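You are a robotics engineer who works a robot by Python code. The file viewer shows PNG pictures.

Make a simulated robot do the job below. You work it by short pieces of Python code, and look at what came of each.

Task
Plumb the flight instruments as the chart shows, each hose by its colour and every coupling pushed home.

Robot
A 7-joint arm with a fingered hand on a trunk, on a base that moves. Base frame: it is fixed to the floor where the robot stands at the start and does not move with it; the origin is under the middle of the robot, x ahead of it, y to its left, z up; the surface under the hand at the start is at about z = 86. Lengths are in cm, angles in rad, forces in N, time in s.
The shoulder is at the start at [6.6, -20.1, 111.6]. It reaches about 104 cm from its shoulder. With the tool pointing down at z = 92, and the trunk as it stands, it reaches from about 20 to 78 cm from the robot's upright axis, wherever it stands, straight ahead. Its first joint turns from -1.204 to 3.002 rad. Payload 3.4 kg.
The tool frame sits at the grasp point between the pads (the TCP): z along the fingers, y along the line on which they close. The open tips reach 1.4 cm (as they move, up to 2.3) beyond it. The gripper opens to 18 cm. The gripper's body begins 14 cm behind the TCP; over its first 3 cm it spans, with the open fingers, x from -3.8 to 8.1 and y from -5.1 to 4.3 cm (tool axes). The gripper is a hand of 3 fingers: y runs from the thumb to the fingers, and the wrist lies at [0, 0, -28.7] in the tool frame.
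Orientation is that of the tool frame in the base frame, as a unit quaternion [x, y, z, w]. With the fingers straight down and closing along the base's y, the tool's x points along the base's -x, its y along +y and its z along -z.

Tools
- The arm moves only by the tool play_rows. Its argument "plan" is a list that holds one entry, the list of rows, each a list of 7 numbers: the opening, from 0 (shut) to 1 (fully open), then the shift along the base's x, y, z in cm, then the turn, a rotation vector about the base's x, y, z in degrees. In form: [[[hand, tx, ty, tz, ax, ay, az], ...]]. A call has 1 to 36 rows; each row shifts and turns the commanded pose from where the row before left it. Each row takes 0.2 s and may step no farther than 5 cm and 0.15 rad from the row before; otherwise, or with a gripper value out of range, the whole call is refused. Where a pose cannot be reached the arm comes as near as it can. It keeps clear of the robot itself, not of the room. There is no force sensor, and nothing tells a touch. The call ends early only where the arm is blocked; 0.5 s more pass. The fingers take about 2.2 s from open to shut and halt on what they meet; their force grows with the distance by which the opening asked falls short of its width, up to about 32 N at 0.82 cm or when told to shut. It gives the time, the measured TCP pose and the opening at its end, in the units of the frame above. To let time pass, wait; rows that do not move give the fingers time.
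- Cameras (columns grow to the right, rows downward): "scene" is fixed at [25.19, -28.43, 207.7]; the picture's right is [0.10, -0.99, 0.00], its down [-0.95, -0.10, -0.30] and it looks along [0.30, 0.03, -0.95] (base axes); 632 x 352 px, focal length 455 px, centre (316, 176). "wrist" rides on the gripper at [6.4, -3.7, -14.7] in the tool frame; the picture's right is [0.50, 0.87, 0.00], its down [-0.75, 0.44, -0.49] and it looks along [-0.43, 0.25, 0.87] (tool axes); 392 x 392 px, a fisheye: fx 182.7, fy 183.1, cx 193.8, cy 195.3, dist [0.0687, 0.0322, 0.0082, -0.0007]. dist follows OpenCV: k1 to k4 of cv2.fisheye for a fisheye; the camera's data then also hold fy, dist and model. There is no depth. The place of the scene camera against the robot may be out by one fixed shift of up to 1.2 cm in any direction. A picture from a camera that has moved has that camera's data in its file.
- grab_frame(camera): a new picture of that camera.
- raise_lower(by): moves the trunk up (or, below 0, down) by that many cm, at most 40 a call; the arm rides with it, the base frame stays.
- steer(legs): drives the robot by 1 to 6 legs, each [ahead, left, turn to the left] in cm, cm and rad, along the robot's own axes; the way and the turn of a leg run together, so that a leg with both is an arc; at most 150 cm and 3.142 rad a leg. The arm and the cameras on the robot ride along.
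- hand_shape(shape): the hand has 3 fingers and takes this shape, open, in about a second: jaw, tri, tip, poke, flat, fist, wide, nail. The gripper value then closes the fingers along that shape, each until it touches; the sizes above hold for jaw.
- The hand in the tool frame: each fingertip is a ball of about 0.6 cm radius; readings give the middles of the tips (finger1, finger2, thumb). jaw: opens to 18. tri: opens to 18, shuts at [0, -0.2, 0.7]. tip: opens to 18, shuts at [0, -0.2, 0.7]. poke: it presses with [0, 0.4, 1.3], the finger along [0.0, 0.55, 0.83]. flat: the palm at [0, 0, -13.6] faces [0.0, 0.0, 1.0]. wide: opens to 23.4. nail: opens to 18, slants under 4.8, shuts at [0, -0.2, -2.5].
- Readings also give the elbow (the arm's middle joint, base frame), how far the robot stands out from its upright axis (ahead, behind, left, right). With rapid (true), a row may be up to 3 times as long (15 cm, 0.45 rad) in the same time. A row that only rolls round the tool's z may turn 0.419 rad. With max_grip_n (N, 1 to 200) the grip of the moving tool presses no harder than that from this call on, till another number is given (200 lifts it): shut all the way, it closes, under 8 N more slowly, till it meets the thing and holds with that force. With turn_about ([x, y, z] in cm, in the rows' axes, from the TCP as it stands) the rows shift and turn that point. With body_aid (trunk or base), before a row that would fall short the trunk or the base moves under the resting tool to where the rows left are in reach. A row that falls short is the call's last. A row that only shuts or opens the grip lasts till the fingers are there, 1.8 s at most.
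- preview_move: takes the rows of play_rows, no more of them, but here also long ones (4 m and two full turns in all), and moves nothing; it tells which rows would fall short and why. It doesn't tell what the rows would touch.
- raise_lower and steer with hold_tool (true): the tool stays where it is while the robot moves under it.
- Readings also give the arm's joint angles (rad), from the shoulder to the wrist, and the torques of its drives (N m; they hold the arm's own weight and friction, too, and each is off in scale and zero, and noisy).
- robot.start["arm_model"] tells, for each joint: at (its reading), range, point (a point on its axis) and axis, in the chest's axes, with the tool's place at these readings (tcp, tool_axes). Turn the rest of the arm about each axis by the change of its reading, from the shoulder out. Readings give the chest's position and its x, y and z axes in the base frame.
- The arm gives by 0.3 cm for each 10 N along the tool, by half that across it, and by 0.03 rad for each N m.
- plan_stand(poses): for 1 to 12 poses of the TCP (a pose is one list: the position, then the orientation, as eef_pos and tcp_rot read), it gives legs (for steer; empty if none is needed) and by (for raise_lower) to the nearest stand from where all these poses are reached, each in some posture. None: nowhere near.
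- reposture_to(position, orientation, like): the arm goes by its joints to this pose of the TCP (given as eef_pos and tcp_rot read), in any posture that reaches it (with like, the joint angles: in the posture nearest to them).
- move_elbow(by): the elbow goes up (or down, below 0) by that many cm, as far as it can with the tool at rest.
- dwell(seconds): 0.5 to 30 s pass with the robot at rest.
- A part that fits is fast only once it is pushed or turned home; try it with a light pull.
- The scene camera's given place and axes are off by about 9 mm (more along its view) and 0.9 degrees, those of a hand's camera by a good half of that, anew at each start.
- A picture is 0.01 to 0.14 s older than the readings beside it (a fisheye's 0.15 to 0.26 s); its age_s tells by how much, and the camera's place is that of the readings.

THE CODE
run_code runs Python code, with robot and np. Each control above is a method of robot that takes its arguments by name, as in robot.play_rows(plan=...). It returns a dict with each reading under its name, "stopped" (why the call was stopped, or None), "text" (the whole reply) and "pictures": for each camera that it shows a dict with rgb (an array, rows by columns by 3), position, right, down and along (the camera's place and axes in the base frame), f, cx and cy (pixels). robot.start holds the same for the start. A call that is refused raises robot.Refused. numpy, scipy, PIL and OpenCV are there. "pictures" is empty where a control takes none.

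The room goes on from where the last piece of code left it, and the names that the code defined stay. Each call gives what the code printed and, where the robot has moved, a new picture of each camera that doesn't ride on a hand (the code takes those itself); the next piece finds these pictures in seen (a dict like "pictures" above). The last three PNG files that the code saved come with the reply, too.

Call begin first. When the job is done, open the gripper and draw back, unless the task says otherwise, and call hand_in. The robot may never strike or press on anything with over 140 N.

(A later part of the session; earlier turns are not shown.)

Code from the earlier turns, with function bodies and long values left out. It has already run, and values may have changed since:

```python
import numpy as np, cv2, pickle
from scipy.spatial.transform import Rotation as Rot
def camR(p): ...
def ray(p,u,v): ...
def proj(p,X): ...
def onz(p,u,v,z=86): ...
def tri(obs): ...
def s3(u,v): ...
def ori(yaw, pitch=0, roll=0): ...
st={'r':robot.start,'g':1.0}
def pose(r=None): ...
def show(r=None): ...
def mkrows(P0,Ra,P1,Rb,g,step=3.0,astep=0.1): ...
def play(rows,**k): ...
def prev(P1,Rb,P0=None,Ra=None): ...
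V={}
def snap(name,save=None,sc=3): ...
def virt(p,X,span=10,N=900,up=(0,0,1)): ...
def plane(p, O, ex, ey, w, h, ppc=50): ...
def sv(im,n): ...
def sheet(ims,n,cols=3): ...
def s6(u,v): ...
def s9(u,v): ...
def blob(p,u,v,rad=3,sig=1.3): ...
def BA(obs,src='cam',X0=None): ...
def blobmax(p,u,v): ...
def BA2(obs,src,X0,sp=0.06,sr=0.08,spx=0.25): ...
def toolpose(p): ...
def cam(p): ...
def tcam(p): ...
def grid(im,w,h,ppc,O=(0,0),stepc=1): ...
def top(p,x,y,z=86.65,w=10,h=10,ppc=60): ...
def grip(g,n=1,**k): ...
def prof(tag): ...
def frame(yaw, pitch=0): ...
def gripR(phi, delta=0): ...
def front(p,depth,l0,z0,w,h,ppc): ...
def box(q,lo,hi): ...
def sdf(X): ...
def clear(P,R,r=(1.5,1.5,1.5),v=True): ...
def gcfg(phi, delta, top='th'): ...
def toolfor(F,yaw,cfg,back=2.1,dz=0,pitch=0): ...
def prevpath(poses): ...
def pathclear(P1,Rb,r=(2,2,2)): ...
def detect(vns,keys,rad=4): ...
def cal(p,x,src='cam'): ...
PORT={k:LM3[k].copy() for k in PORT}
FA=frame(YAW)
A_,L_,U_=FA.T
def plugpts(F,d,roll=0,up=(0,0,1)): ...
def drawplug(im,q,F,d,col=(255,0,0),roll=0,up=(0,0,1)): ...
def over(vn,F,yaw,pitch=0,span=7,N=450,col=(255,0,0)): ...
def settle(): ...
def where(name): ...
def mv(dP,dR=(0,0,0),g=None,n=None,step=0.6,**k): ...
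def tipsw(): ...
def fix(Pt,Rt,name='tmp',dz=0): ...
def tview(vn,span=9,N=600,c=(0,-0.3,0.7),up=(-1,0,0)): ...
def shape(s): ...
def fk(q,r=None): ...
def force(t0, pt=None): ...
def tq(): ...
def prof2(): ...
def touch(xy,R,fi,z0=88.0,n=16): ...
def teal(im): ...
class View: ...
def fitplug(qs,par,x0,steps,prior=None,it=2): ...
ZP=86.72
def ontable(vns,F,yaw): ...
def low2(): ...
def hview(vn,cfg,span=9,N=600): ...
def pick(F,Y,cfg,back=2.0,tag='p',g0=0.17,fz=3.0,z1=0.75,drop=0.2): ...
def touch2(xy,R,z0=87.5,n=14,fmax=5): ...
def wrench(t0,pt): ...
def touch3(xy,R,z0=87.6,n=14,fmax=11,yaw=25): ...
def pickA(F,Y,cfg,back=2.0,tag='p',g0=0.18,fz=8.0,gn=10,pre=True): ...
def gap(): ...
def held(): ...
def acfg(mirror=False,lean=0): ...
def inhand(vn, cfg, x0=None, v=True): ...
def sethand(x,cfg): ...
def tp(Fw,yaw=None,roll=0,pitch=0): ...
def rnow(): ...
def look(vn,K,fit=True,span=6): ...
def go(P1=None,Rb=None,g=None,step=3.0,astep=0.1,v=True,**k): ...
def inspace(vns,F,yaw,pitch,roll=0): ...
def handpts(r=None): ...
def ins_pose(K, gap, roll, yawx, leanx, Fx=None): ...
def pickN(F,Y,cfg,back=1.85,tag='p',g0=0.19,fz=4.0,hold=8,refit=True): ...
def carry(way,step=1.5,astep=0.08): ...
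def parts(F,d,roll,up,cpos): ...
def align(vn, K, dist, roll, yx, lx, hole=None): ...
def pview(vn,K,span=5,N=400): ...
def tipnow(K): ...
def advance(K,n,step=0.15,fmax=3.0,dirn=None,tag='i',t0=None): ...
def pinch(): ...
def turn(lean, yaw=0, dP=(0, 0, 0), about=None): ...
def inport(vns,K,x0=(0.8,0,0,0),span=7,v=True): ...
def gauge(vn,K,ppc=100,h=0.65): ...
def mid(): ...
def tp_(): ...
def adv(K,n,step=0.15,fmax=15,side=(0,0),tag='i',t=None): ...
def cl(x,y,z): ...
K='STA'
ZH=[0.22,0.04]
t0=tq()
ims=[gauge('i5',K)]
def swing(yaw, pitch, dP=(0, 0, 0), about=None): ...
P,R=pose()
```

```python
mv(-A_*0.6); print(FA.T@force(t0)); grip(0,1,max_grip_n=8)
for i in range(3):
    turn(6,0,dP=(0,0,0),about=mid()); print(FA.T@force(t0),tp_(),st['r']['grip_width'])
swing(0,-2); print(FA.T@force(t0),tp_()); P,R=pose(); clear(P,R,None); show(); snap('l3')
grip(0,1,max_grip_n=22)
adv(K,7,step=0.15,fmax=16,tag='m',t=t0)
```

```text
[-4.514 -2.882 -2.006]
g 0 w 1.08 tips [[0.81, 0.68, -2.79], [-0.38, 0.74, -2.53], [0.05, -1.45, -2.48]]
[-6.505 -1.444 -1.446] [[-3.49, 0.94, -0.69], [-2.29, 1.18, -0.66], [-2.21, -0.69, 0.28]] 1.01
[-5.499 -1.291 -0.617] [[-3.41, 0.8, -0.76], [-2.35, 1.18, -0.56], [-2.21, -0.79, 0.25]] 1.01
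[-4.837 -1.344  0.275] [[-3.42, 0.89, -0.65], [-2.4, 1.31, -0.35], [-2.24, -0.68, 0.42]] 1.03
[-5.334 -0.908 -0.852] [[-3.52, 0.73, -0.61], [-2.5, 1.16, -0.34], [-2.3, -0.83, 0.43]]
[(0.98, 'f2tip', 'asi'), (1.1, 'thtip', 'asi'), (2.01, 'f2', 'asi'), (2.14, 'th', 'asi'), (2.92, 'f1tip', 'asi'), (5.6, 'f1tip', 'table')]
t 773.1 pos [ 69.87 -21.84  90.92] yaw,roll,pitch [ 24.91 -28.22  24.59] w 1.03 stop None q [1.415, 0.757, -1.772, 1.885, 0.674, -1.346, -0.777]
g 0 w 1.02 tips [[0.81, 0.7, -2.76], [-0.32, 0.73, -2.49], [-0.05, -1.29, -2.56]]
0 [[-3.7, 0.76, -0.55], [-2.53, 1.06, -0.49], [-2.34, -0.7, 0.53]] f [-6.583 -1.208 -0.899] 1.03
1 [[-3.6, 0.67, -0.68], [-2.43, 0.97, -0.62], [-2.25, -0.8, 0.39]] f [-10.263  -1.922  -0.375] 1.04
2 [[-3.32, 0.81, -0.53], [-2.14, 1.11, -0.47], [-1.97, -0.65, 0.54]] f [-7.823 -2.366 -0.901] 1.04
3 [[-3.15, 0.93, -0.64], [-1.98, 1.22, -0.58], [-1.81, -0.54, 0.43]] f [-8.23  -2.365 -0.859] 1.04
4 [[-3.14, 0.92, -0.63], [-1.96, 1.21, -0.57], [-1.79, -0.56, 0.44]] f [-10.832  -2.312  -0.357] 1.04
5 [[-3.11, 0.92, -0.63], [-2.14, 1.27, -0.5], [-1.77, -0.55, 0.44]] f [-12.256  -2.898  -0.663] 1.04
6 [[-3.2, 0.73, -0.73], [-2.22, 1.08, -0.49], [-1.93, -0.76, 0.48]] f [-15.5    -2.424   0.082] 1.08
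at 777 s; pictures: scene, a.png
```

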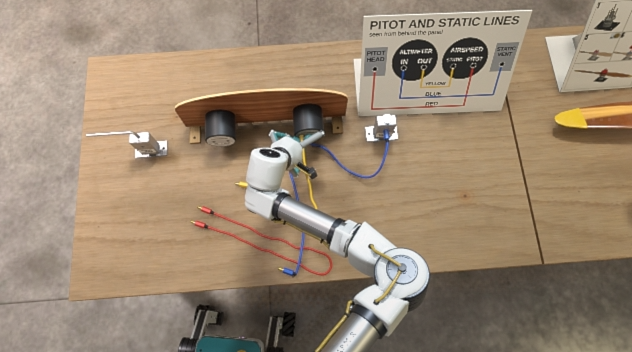

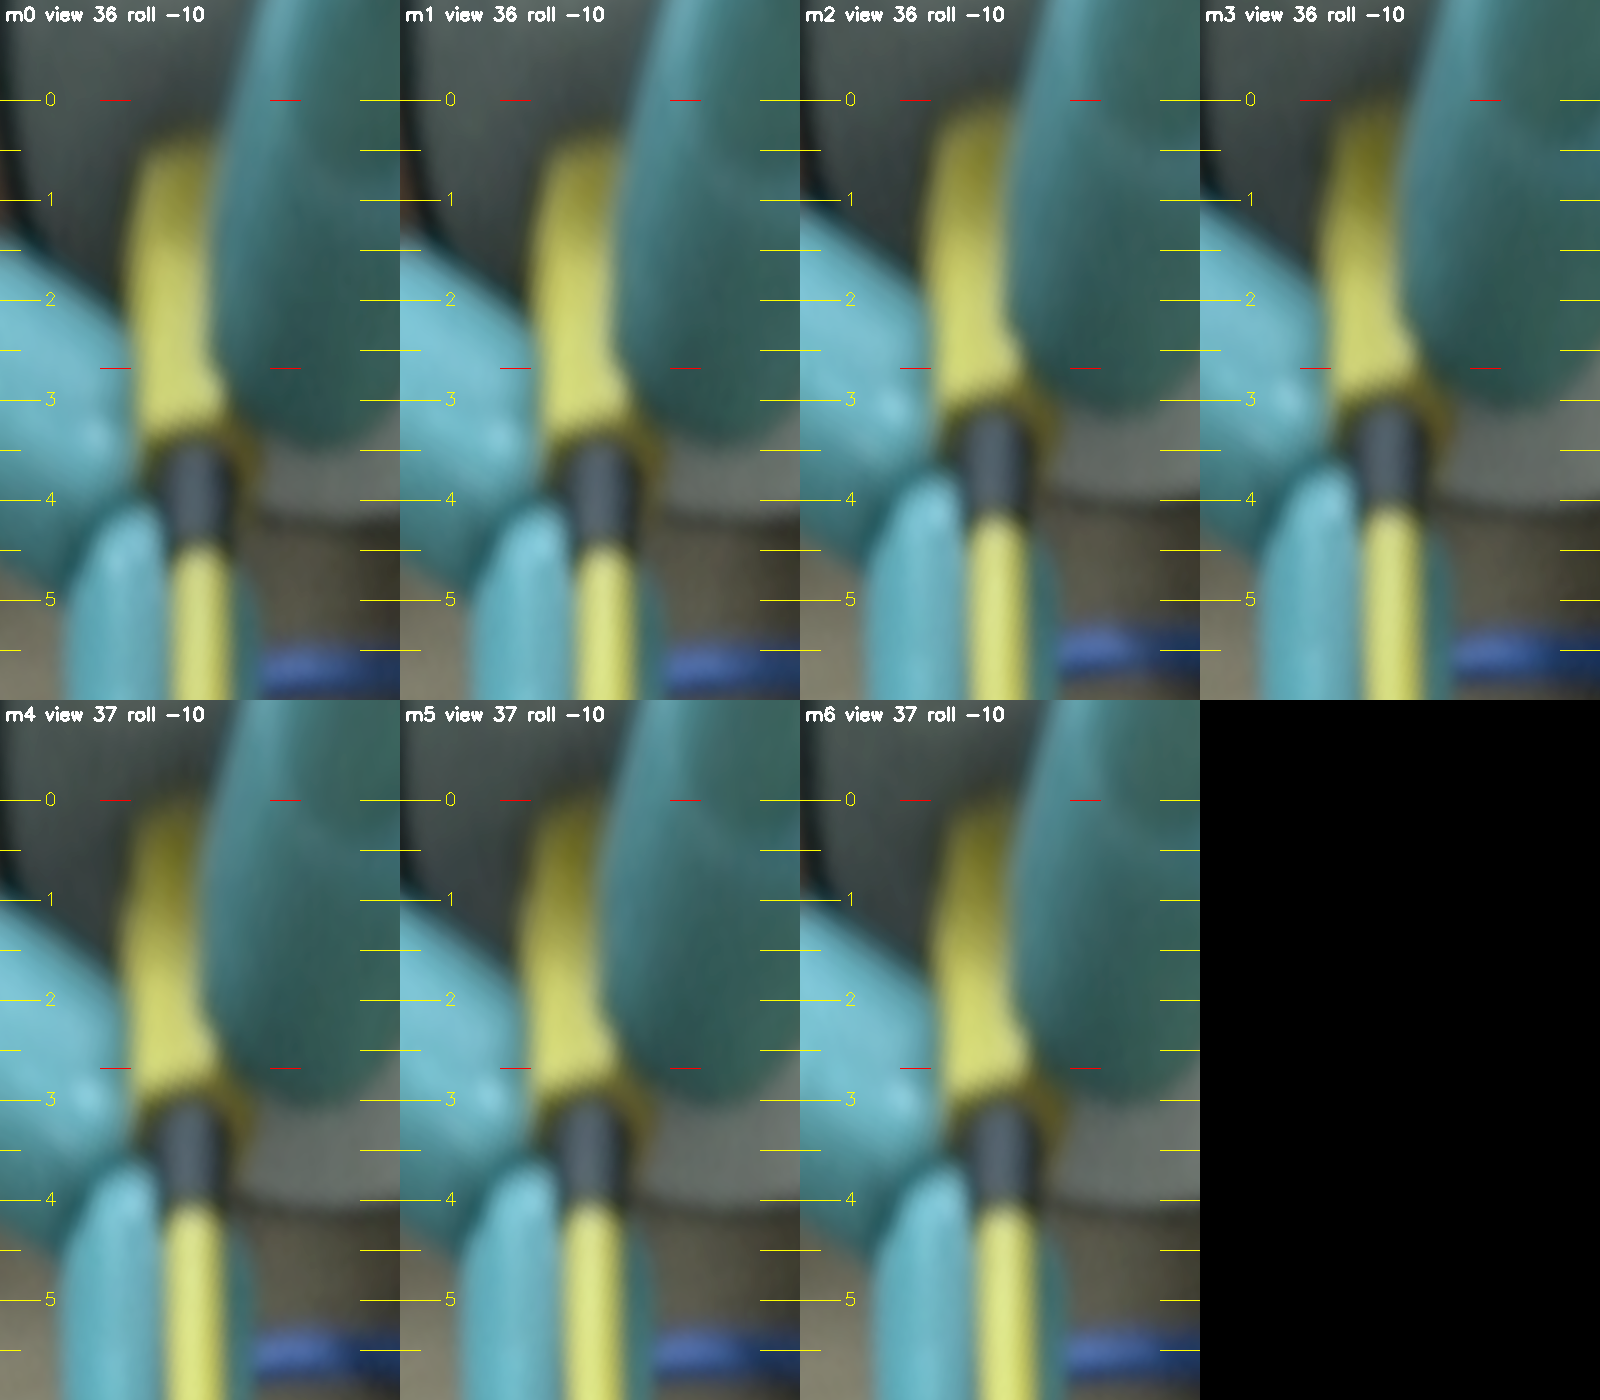

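```python
def pulltest(t,fp=3.5):
    ims=[]; low=False
    for i in range(12):
        f=FA.T@force(t); mv(-A_*(0.3 if f[0]<-6 else 0.15)); f=FA.T@force(t); print(i,tp_(),f)
        if f[0]>-7 and not low: grip(0,1,max_grip_n=12); low=True
        if low: snap('o%d'%i); ims.append(gauge('o%d'%i,K))
        if f[0]>fp: break
    mv(A_*0.25); return [ims[0],ims[-1]]
def release(t):
    grip(0.115,1); print(FA.T@force(t)); mv(-A_*0.7,step=0.35); grip(0.2,1); print(FA.T@force(t),tp_()); snap('q0')
    P,R=pose(); mv(-R[:,2]*2.0,step=0.5); print(FA.T@force(t)); snap('q1')
    mv(-R[:,2]*3,step=0.6); print(FA.T@force(t)); snap('q2')
    sheet([cv2.resize(V[n]['rgb'],None,fx=1.6,fy=1.6,interpolation=cv2.INTER_CUBIC) for n in ('q0','q1','q2')],'b.png',3)
mv(A_*0.15); print(FA.T@force(t0)); ims=pulltest(t0,3); sheet(ims,'a.png',2)
```

```text
[-18.139  -3.334   0.022]
0 [[-3.16, 0.71, -0.72], [-2.18, 1.06, -0.48], [-1.88, -0.78, 0.49]] [-11.833  -2.712  -1.083]
1 [[-3.19, 0.71, -0.71], [-2.21, 1.07, -0.47], [-1.91, -0.77, 0.5]] [-7.588 -2.738 -1.619]
2 [[-3.2, 0.82, -0.69], [-2.26, 1.08, -0.47], [-1.96, -0.76, 0.5]] [-2.294 -2.787 -0.586]
g 0 w 1.08 tips [[0.8, 0.68, -2.74], [-0.25, 0.74, -2.54], [0.09, -1.27, -2.45]]
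3 [[-3.2, 0.7, -0.57], [-2.24, 1.15, -0.38], [-1.88, -0.69, 0.54]] [-1.862 -2.006 -0.368]
4 [[-3.17, 0.79, -0.3], [-2.18, 1.27, -0.16], [-1.99, -0.78, 0.66]] [ 0.967 -1.671 -0.982]
5 [[-3.18, 0.77, -0.35], [-2.2, 1.29, -0.13], [-2.0, -0.76, 0.69]] [ 1.267 -1.557 -0.703]
6 [[-3.2, 0.76, -0.56], [-2.22, 1.28, -0.34], [-2.02, -0.77, 0.48]] [ 3.183 -1.748  0.054]
at 782 s; pictures: scene, a.png
```

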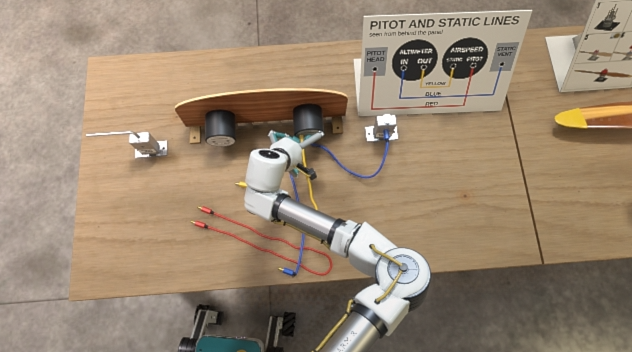

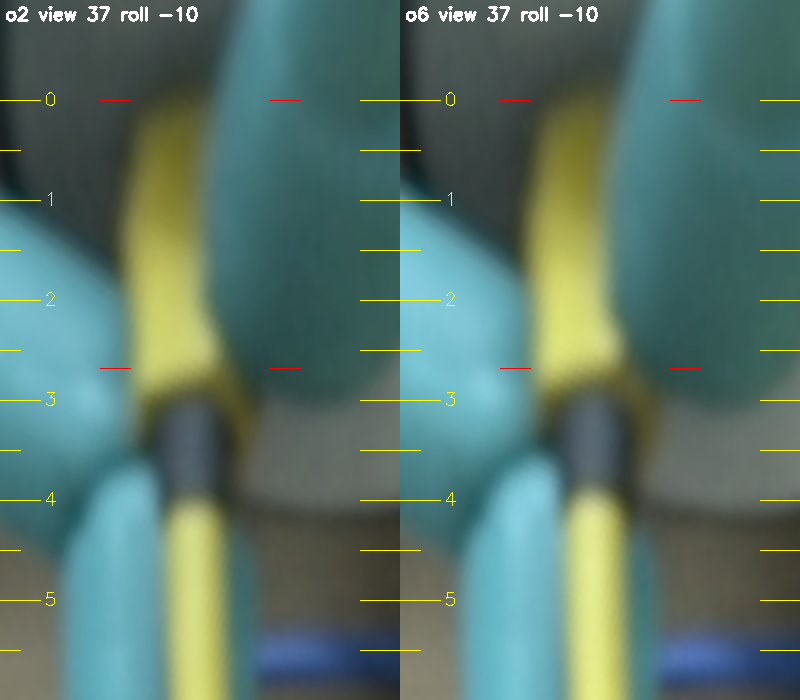

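```python
release(t0); sheet([gauge(n,K) for n in ('q0','q1','q2')],'a.png',3)
```

```text
g 0.115 w 2.06 tips [[1.43, 0.92, -2.42], [-1.54, 0.93, -2.45], [-0.04, -1.75, -2.43]]
[0.253 0.058 2.555]
g 0.2 w 3.57 tips [[2.09, 1.21, -2.41], [-2.05, 1.18, -2.41], [0.05, -2.48, -2.53]]
[ 0.218 -0.156  2.352] [[-4.97, 0.71, -1.39], [-1.54, 2.47, 0.14], [-2.48, -1.5, 1.2]]
[ 1.036 -0.615  1.881]
[ 0.676 -0.222  2.281]
at 788 s; pictures: scene, b.png, a.png
```

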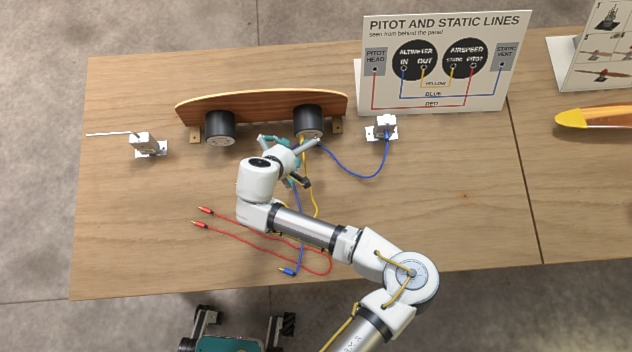

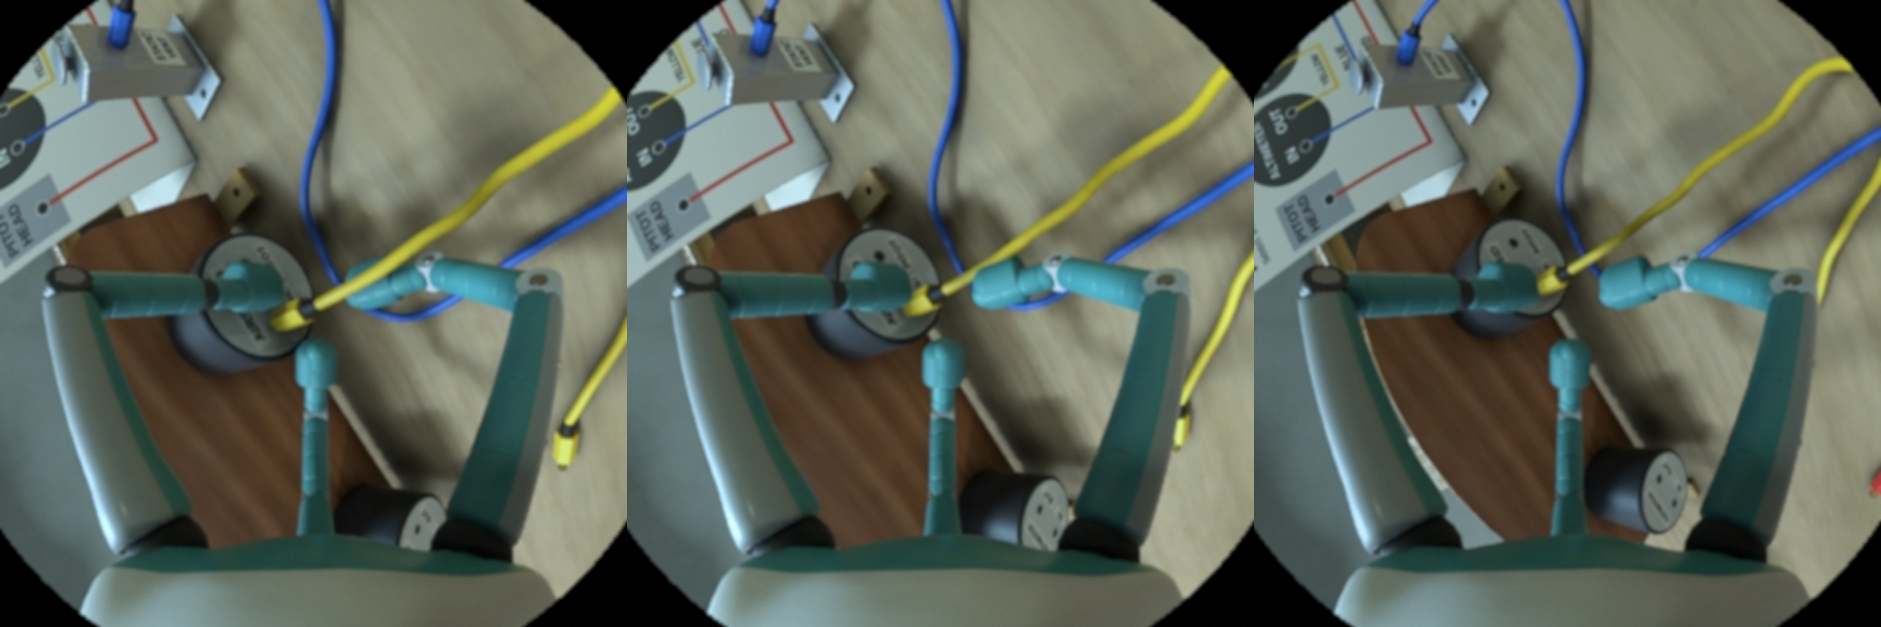

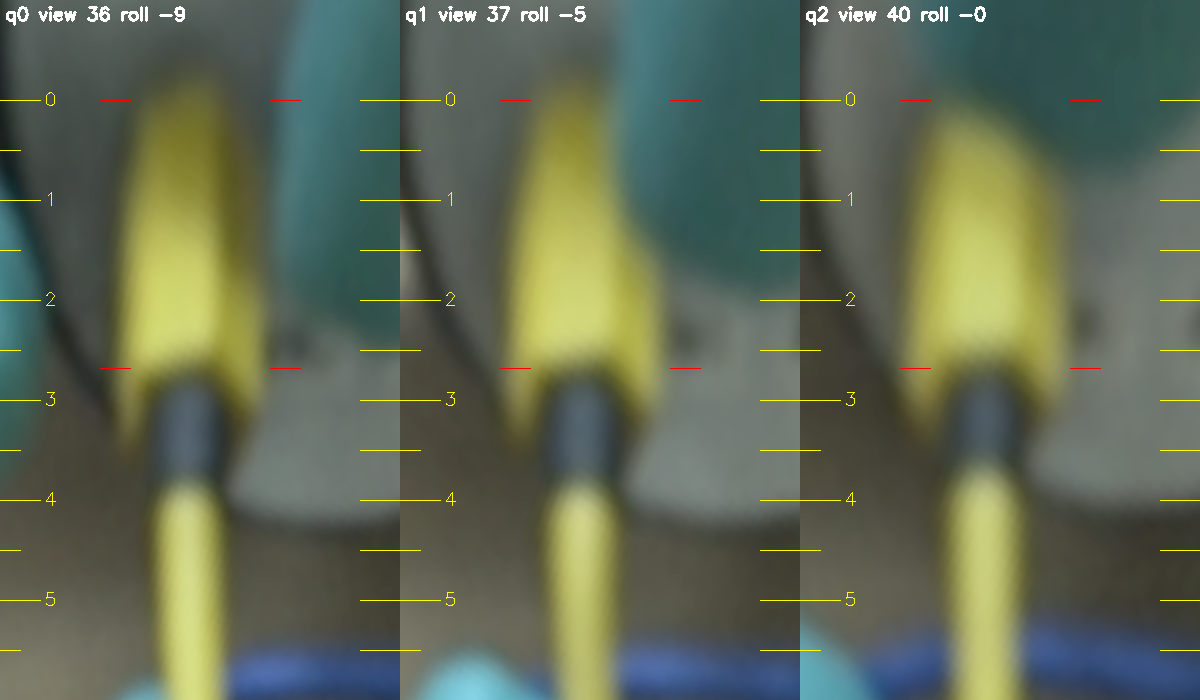

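```python
P,R=pose(); mv(-R[:,2]*3+[0,0,2],step=1.5)
cfgM=acfg(mirror=True); Pg,Rg=toolfor([55,-3,ZP],70,cfgM); print(Rot.from_matrix(Rg@ori(0,0).T).as_euler('zyx',degrees=True), cfgM[0].T@[1,0,0])
way=[(Pg+[0,-3,14],Rg),(Pg+[0,0,8],Rg)]; prevpath(way)
for P1,R1 in way: print(pathclear(P1,R1,None)); go(P1,R1,g=0.19,step=2)
settle(); snap('y12'); sv(top(V['y12'],54,-8,z=86.7,w=26,h=26,ppc=35),'a.png')
```

```text
[10.  0. -0.] [-0.5    0.866  0.   ]
3 every row is in reach
fingertips at the last pose, as now bent (base frame): [[52.6, -4.3, 94.7], [56.7, -3.5, 94.7], [55.3, -7.6, 94.8]]
((8.34, 'f2tip', 'asi'), np.float64(0.0))
t 791.4 pos [54.74 -8.06 98.32] yaw,roll,pitch [ 9.98 -0.46 -0.04] w 3.42 stop None q [1.524, 0.604, -1.461, 1.934, 1.532, -1.667, -0.421]
((6.15, 'f2', 'alt'), np.float64(1.0))
t 792.6 pos [54.79 -5.13 92.31] yaw,roll,pitch [ 9.87  0.12 -0.1 ] w 3.42 stop None q [1.435, 0.543, -1.511, 1.892, 1.431, -1.593, -0.4]
at 793 s; pictures: scene, a.png
```

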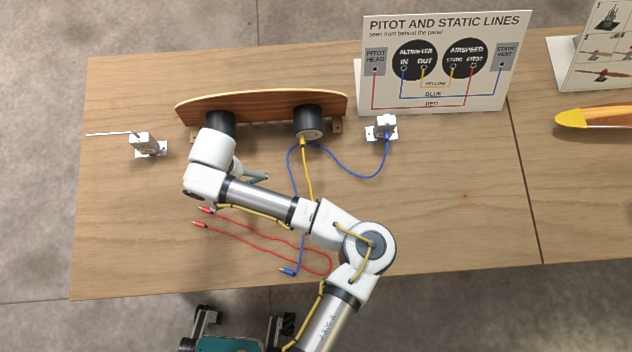

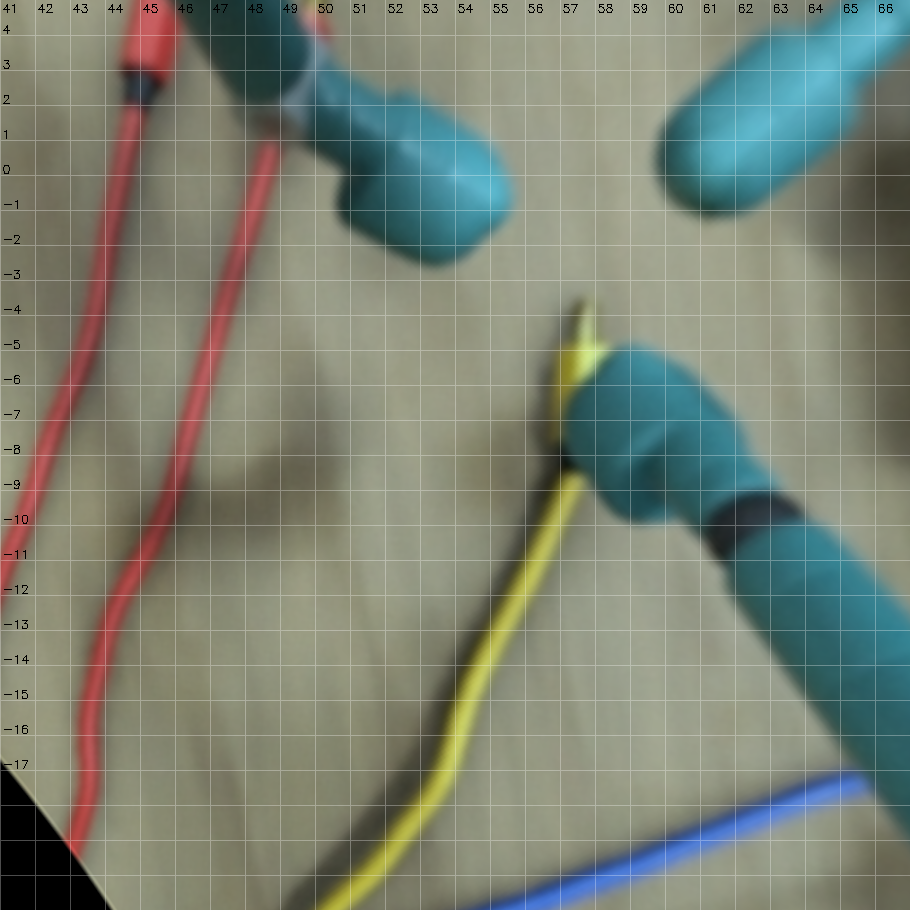

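```python
cfg=cfgM; Pg,Rg=toolfor([57.6,-4.9,ZP],86,cfg,back=1.85); go(Pg+[0,0,3.5],Rg,step=1.5); settle(); snap('y13')
F,Y=ontable(['y13'],[57.6,-4.9],86); sheet([over('y13',F,Y,span=10,N=700)],'a.png',1)
```

```text
t 794.5 pos [57.86 -6.88 87.79] yaw,roll,pitch [25.77 -0.06 -0.25] w 3.42 stop None q [1.388, 0.531, -1.555, 1.768, 1.375, -1.522, -0.778]
plug [57.705 -4.967] 84.8467540111556 403.8258197978885
at 795 s; pictures: scene, a.png
```

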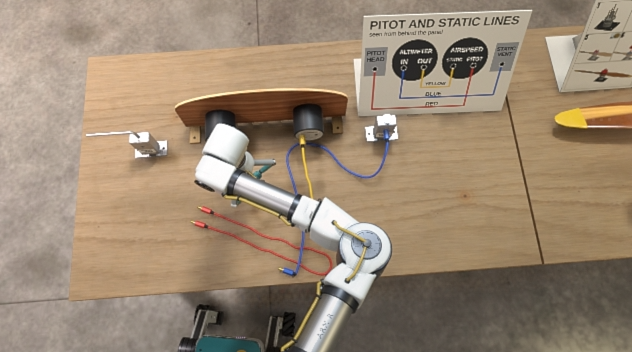

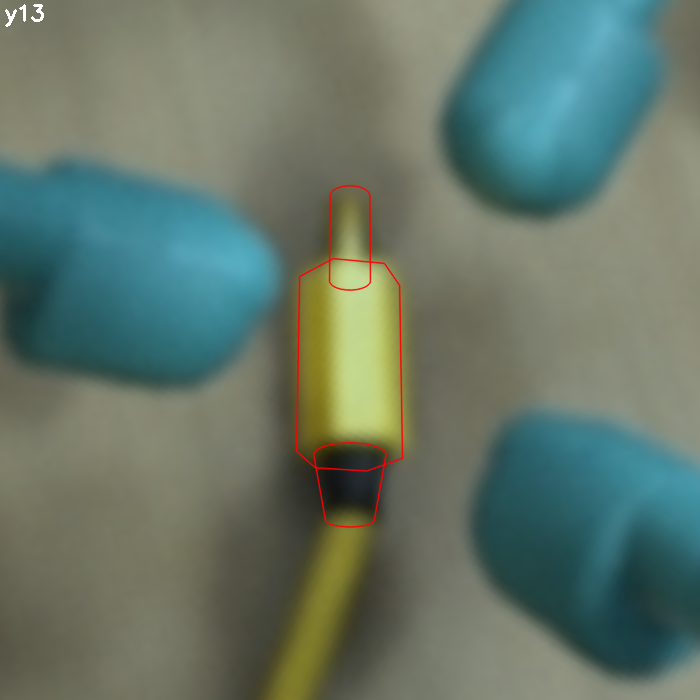

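```python
pickN(F,Y,cfg,back=1.75)
x,Fh,dh,im=inhand('p3',cfg,[1.8,0.2,0.35,0.6,0,-1.0]); sv(im,'b.png')
```

```text
[(3.68, 'f2', 'alt'), (7.09, 'palm', 'alt'), (7.11, 'f2tip', 'alt')]
g 0.19 w 3.42 tips [[2.09, 1.21, -2.41], [-2.05, 1.18, -2.41], [-0.02, -2.41, -2.51]]
fix [-0.02  -0.09  -0.006] [-0.393  0.283 -0.003]
plug [57.708 -4.963] 84.66221612107616 705.8621818832302
shift [0.003 0.004 0.   ] -0.1845378900794401
3 [-0.446 -1.281  5.053] [86.703 86.693 86.732]
g 0 w 1.74 tips [[1.41, 0.8, -2.38], [-1.3, 0.62, -2.47], [0.03, -1.48, -2.52]]
g 0 w 1.81 tips [[1.4, 0.76, -2.53], [-1.12, 0.55, -2.61], [-0.11, -1.4, -2.62]]
[ 0.028 -0.613  2.463] [[-1.757  1.046 -0.154]
 [-0.669 -1.237 -0.07 ]
 [-2.863 -1.346 -0.057]]
g 0 w 1.71 tips [[1.29, 0.7, -2.57], [-1.12, 0.55, -2.61], [0.02, -1.49, -2.61]]
p3 F [1.669 0.181 0.293] yaw,pitch,roll [ 7.738  0.296 -2.241] cost 783.2 mid [-0.085 -0.072  0.09 ]
at 804 s; pictures: scene, a.png, b.png
```

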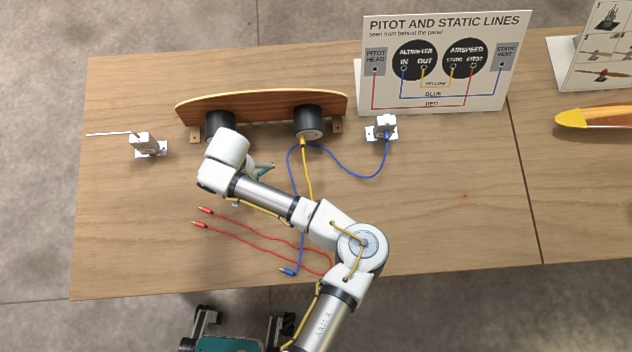

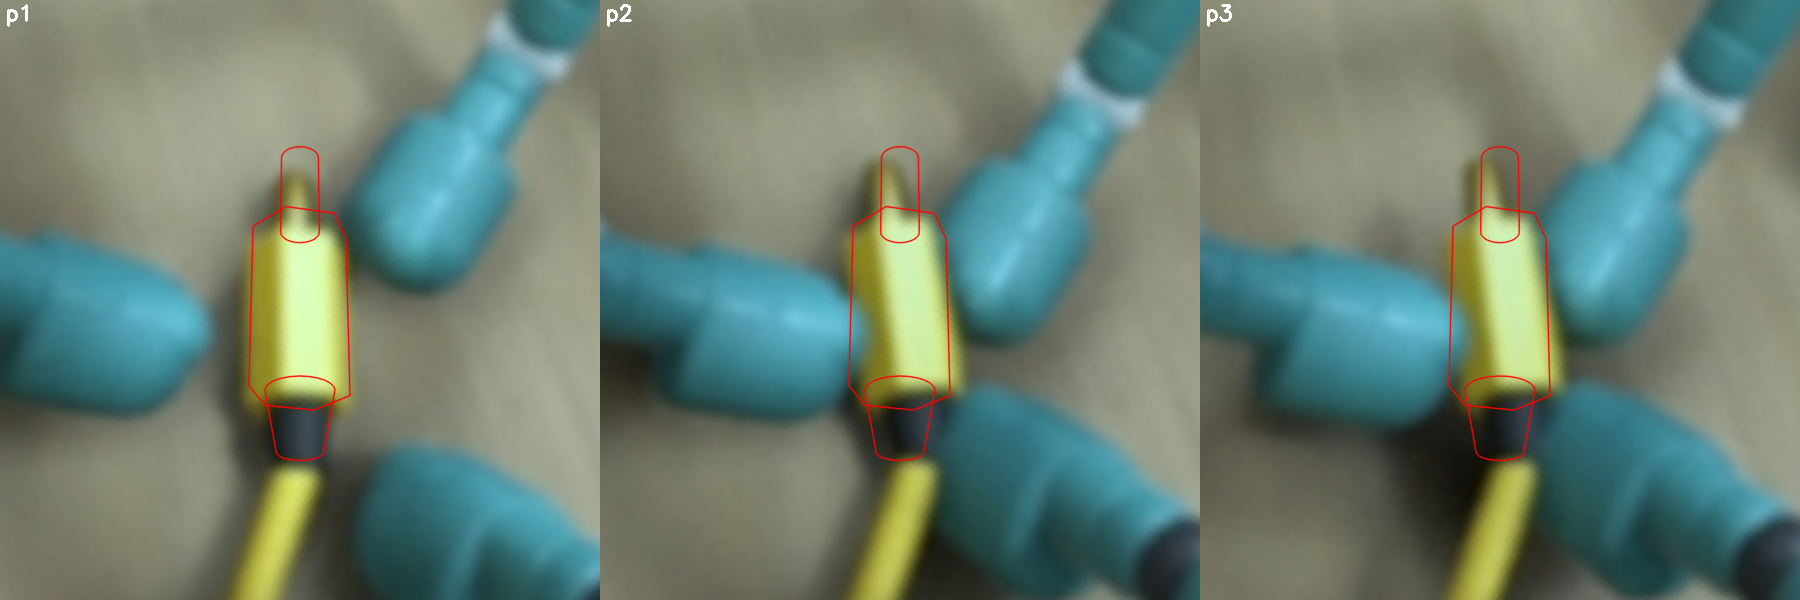

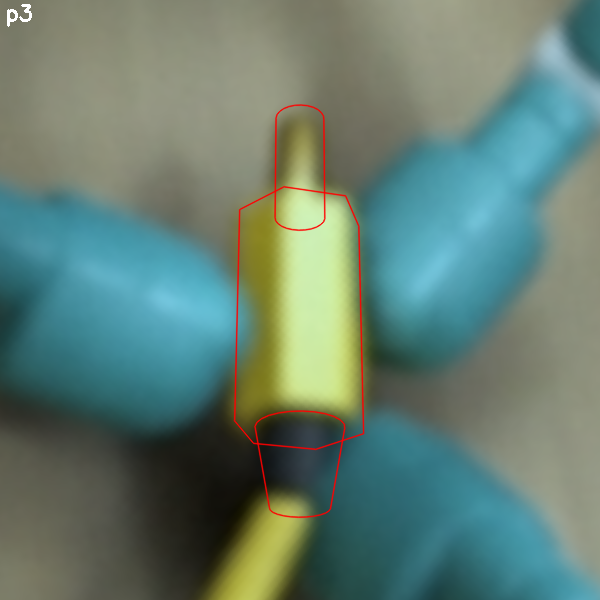

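```python
grip(0,1,max_grip_n=12); mv([0,0,1.5],step=0.8); settle(); print(st['r']['grip_width'],st['r']['fingertips']); snap('p4')
x,Fh,dh,im=inhand('p4',cfg,x); sethand(x,cfg); sv(im,'b.png')
K='OUT'; ROLL=-30
for yx,lx in ((0,0),(-3,5),(-5,10)):
    P1,R1=ins_pose(K,1.1,ROLL,yx,lx); print(yx,lx,clear(P1,R1,None,False)[:3])
way=[tp([58,-4,93],60),tp([59.5,-3,93.5],30,-10),tp(PORT[K]-A_*5+U_*0.3,None,ROLL)]; prevpath(way)
```

```text
g 0 w 0.8 tips [[0.61, 0.21, -2.88], [-0.35, 0.19, -2.81], [0.02, -0.6, -2.83]]
0.0 [[0.56, 0.18, -2.43], [-0.43, 0.25, -2.41], [0.1, -0.46, -2.64]]
p4 F [1.639 0.222 0.179] yaw,pitch,roll [ 5.297  0.39  10.844] cost 1380.2 mid [-0.066 -0.26  -0.022]
0 0 [(0.11, 'f2tip', 'alt'), (0.2, 'f2', 'alt'), (1.38, 'f1tip', 'alt')]
-3 5 [(0.41, 'f2tip', 'alt'), (0.52, 'f2', 'alt'), (1.34, 'f1tip', 'alt')]
-5 10 [(0.56, 'f2tip', 'alt'), (0.8, 'f2', 'alt'), (1.33, 'f1tip', 'alt')]
3 every row is in reach
fingertips at the last pose, as now bent (base frame): [[61.1, -2.4, 93.3], [61.6, -3.0, 92.8], [60.8, -3.1, 93.0]]
at 807 s; pictures: scene, b.png
```

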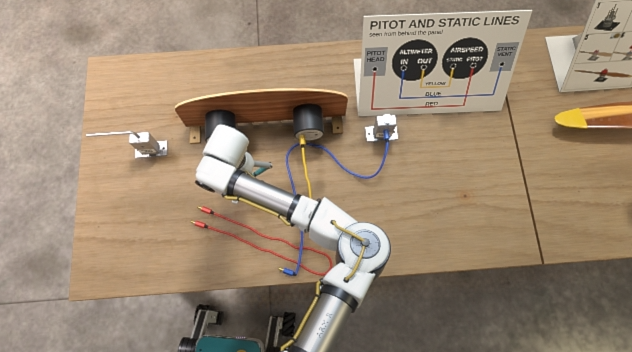

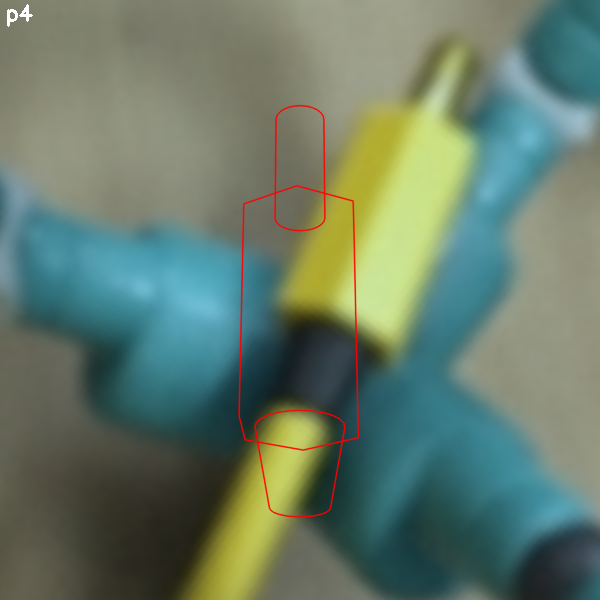

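```python
mv([0,0,86.95-tipsw()[:,2].min()],step=0.6); grip(0.19,1,max_grip_n=5); snap('z0'); P,R=pose(); clear(P,R,(4,4,4))
grip(0.33,1); snap('z1')
sheet([top(V[n],58,-6,z=86.7,w=14,h=14,ppc=45) for n in ('z0','z1')],'a.png',2)
```

```text
g 0.19 w 3.38 tips [[2.06, 1.22, -2.51], [-2.04, 1.22, -2.45], [0.05, -2.32, -2.49]]
[(0.58, 'f1tip', 'table'), (0.58, 'thtip', 'table'), (0.6, 'f2tip', 'table'), (2.54, 'f1', 'table'), (2.54, 'th', 'table'), (2.56, 'f2', 'table')]
g 0.33 w 5.98 tips [[2.94, 1.61, -0.94], [-2.92, 1.81, -0.91], [-0.03, -3.36, -0.86]]
at 810 s; pictures: scene, a.png
```

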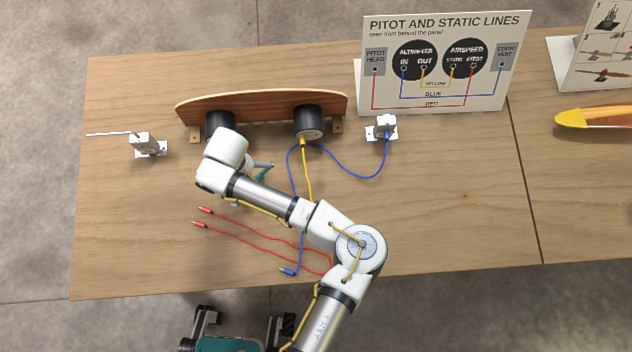

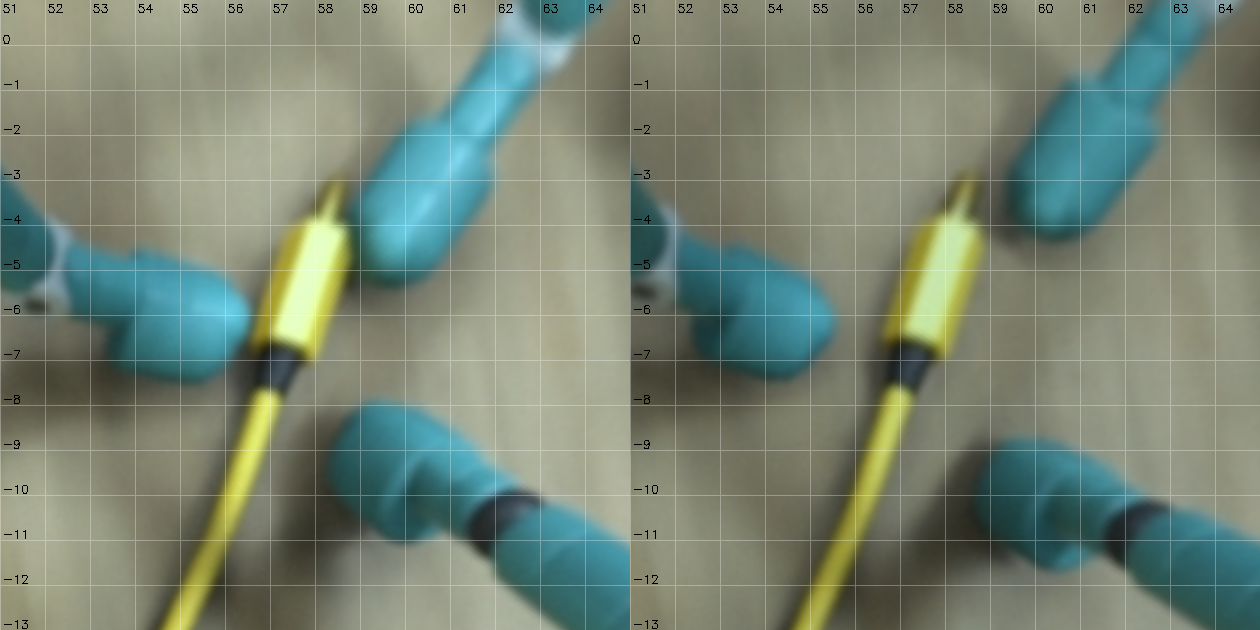

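```python
ta=tq(); print(tipsw()[:,2]); mv([0,0,1.6],step=0.8); settle(); print('load was',-force(ta)); mv([0,0,2.5],step=0.8); grip(0.19,1); settle(); snap('z2')
F,Y=ontable(['z2'],[58.15,-4.1],73); sheet([over('z2',F,Y,span=10,N=700)],'a.png',1)
```

```text
[86.596 86.625 86.589]
load was [-1.452  0.112 18.151]
g 0.19 w 3.42 tips [[1.99, 1.23, -2.48], [-1.98, 1.11, -2.45], [0.04, -2.31, -2.47]]
plug [58.083 -4.362] 71.85041431889702 326.579159095603
at 815 s; pictures: scene, a.png
```

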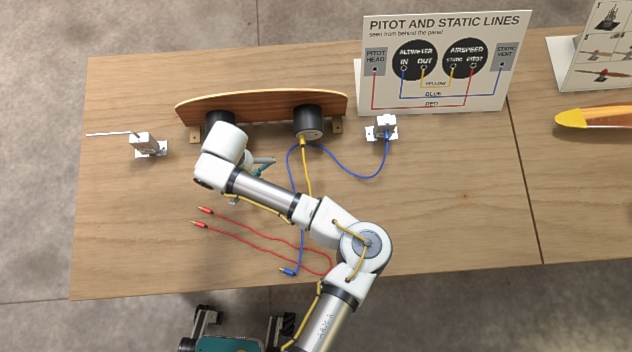

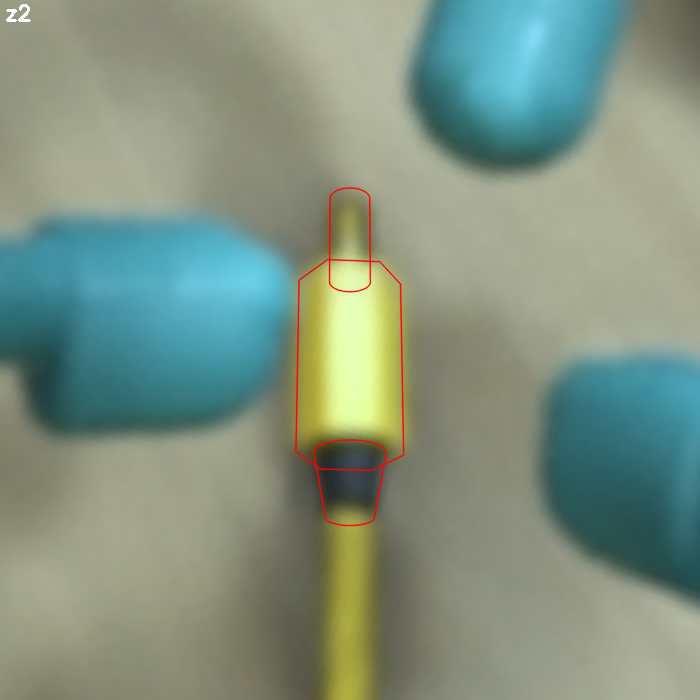

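```python
def tiltpose(F,Y,cfg,back,tilt):
    G,pin=cfg; s=1 if abs(G[0,1])>0.5 or abs(G[1,0])>0.5 else -1
    Fr=frame(Y); R=Fr@Rot.from_euler('x',s*tilt,degrees=True).as_matrix()@G
    return np.asarray(F,float)-Fr[:,0]*back-R@pin,R
def pickT(F,Y,cfg,back=1.8,tilt=8,tag='p',g0=0.19,fz=3.0,hold=8):
    Pg,Rg=tiltpose(F,Y,cfg,back,tilt)
    c=[x for x in clear(Pg,Rg,(2.3,2.3,2.3),False) if x[2]!='table'][:3]; print(c); assert c[0][0]>0.3
    go(Pg+[0,0,3],Rg,g=g0,v=False); grip(g0,1,max_grip_n=5)
    fix(Pg+[0,0,3],Rg,dz=-1.3); settle(); P,R=where(tag+'0')
    F2,Y2=ontable([tag+'0'],F,Y); print('shift',F2-F,Y2-Y)
    if np.linalg.norm(F2-F)>0.6 or abs(Y2-Y)>8: sv(over(tag+'0',F2,Y2,span=10,N=700),'a.png'); raise RuntimeError('plug moved')
    F=(F+F2*2)/3; Y=(Y+Y2*2)/3; Pg,Rg=tiltpose(F,Y,cfg,back,tilt)
    mv(Pg+[0,0,0.55]-P,Rot.from_matrix(Rg@R.T).as_rotvec(degrees=True)); t0=tq(); Fr=frame(Y)
    for i in range(9):
        mv([0,0,-0.15]); f=force(t0)
        if f[2]>fz: break
    print(i,f,tipsw()[:,2]); snap(tag+'1')
    if tipsw()[:,2].min()>86.92: raise RuntimeError('tips too high')
    for j in range(2): grip(0,1)
    print(force(t0),(tipsw()-F)@Fr); snap(tag+'2')
    mv([0,0,1.2],step=0.6); grip(0,1,max_grip_n=hold); snap(tag+'3')
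    sheet([hview(tag+k,cfg) for k in '123'],'a.png',3)
print(tiltpose(F,Y,cfg,1.8,8)[1][:,2]@frame(Y), tiltpose(F,Y,acfg(),1.8,8)[1][:,2]@frame(Y))
pickT(F,Y,cfg,back=1.8)
x,Fh,dh,im=inhand('p3',cfg,[1.8,0.2,0.35,0.6,0,-1.0]); sv(im,'b.png')
```

```text
[ 0.     0.139 -0.99 ] [-0.    -0.139 -0.99 ]
[(1.75, 'f2', 'alt'), (5.57, 'palm', 'alt'), (6.41, 'f2tip', 'alt')]
g 0.19 w 3.43 tips [[1.99, 1.23, -2.48], [-1.94, 1.25, -2.44], [0.04, -2.31, -2.47]]
fix [ 0.025  0.075 -0.048] [ 0.091  0.112 -0.015]
plug [58.1   -4.265] 72.09955652083156 475.04728951798535
shift [0.017 0.097 0.   ] 0.24914220193453218
2 [-0.517 -0.472  3.82 ] [87.148 86.641 86.663]
g 0 w 1.46 tips [[1.31, 0.77, -2.48], [-1.14, 0.49, -2.65], [0.08, -1.19, -2.52]]
g 0 w 1.45 tips [[1.31, 0.77, -2.48], [-1.14, 0.49, -2.65], [0.08, -1.19, -2.52]]
[0.264 0.828 1.718] [[-1.9    1.019  0.231]
 [-0.924 -1.247  0.078]
 [-2.988 -1.008 -0.02 ]]
g 0 w 1.33 tips [[1.35, 0.75, -2.44], [-1.02, 0.63, -2.49], [0.0, -1.08, -2.64]]
p3 F [1.796 0.352 0.035] yaw,pitch,roll [  7.488  -4.517 -10.396] cost 618.1 mid [0.017 0.045 0.003]
at 825 s; pictures: scene, a.png, b.png
```

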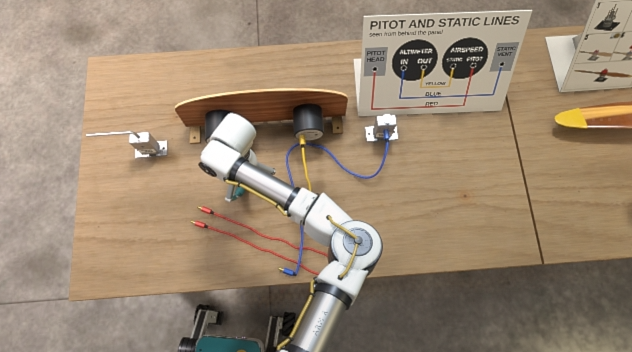

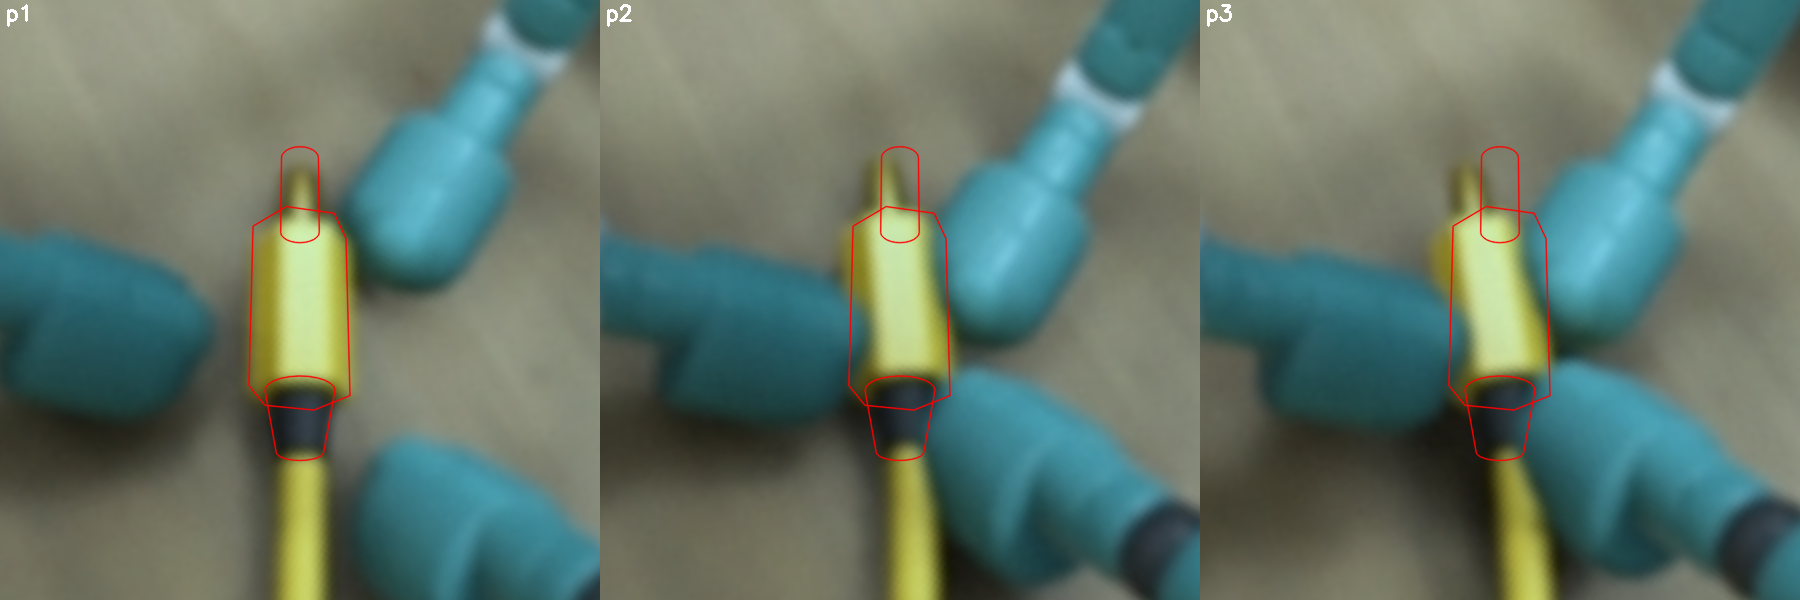

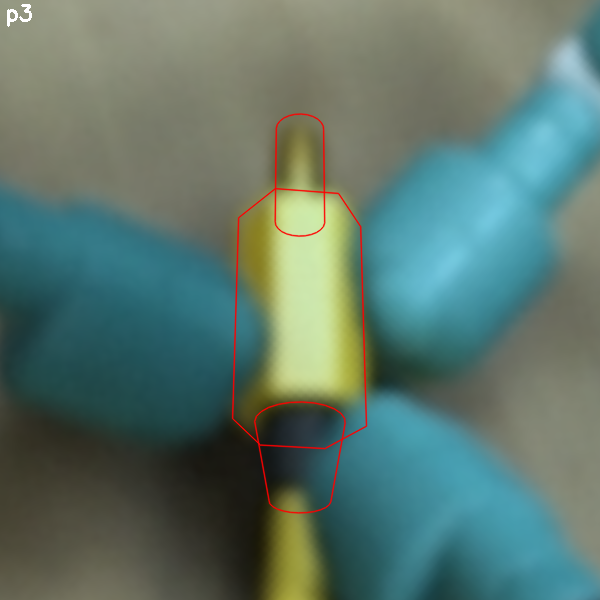

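```python
ims=[]
for i in range(3):
    if i==1: mv([0,0,0.8],step=0.4)
    st['r']=robot.dwell(seconds=1.0); snap('p%d'%(4+i)); print(st['r']['grip_width'],st['r']['fingertips']); ims.append(hview('p%d'%(4+i),cfg))
sheet(ims,'a.png',3)
ZH[:]=[0.15,0.2]; x,Fh,dh,im=inhand('p6',cfg,x); sv(im,'b.png')
```

```text
1.33 [[1.35, 0.75, -2.44], [-1.02, 0.63, -2.49], [0.0, -1.08, -2.64]]
1.35 [[1.35, 0.75, -2.44], [-1.02, 0.63, -2.49], [0.0, -1.08, -2.64]]
1.15 [[1.27, 0.83, -2.55], [-0.87, 0.18, -2.68], [0.0, -0.88, -2.74]]
p6 F [1.898 0.285 0.033] yaw,pitch,roll [ 4.08  -5.676 -7.002] cost 655.6 mid [-0.001  0.032  0.13 ]
at 829 s; pictures: scene, a.png, b.png
```

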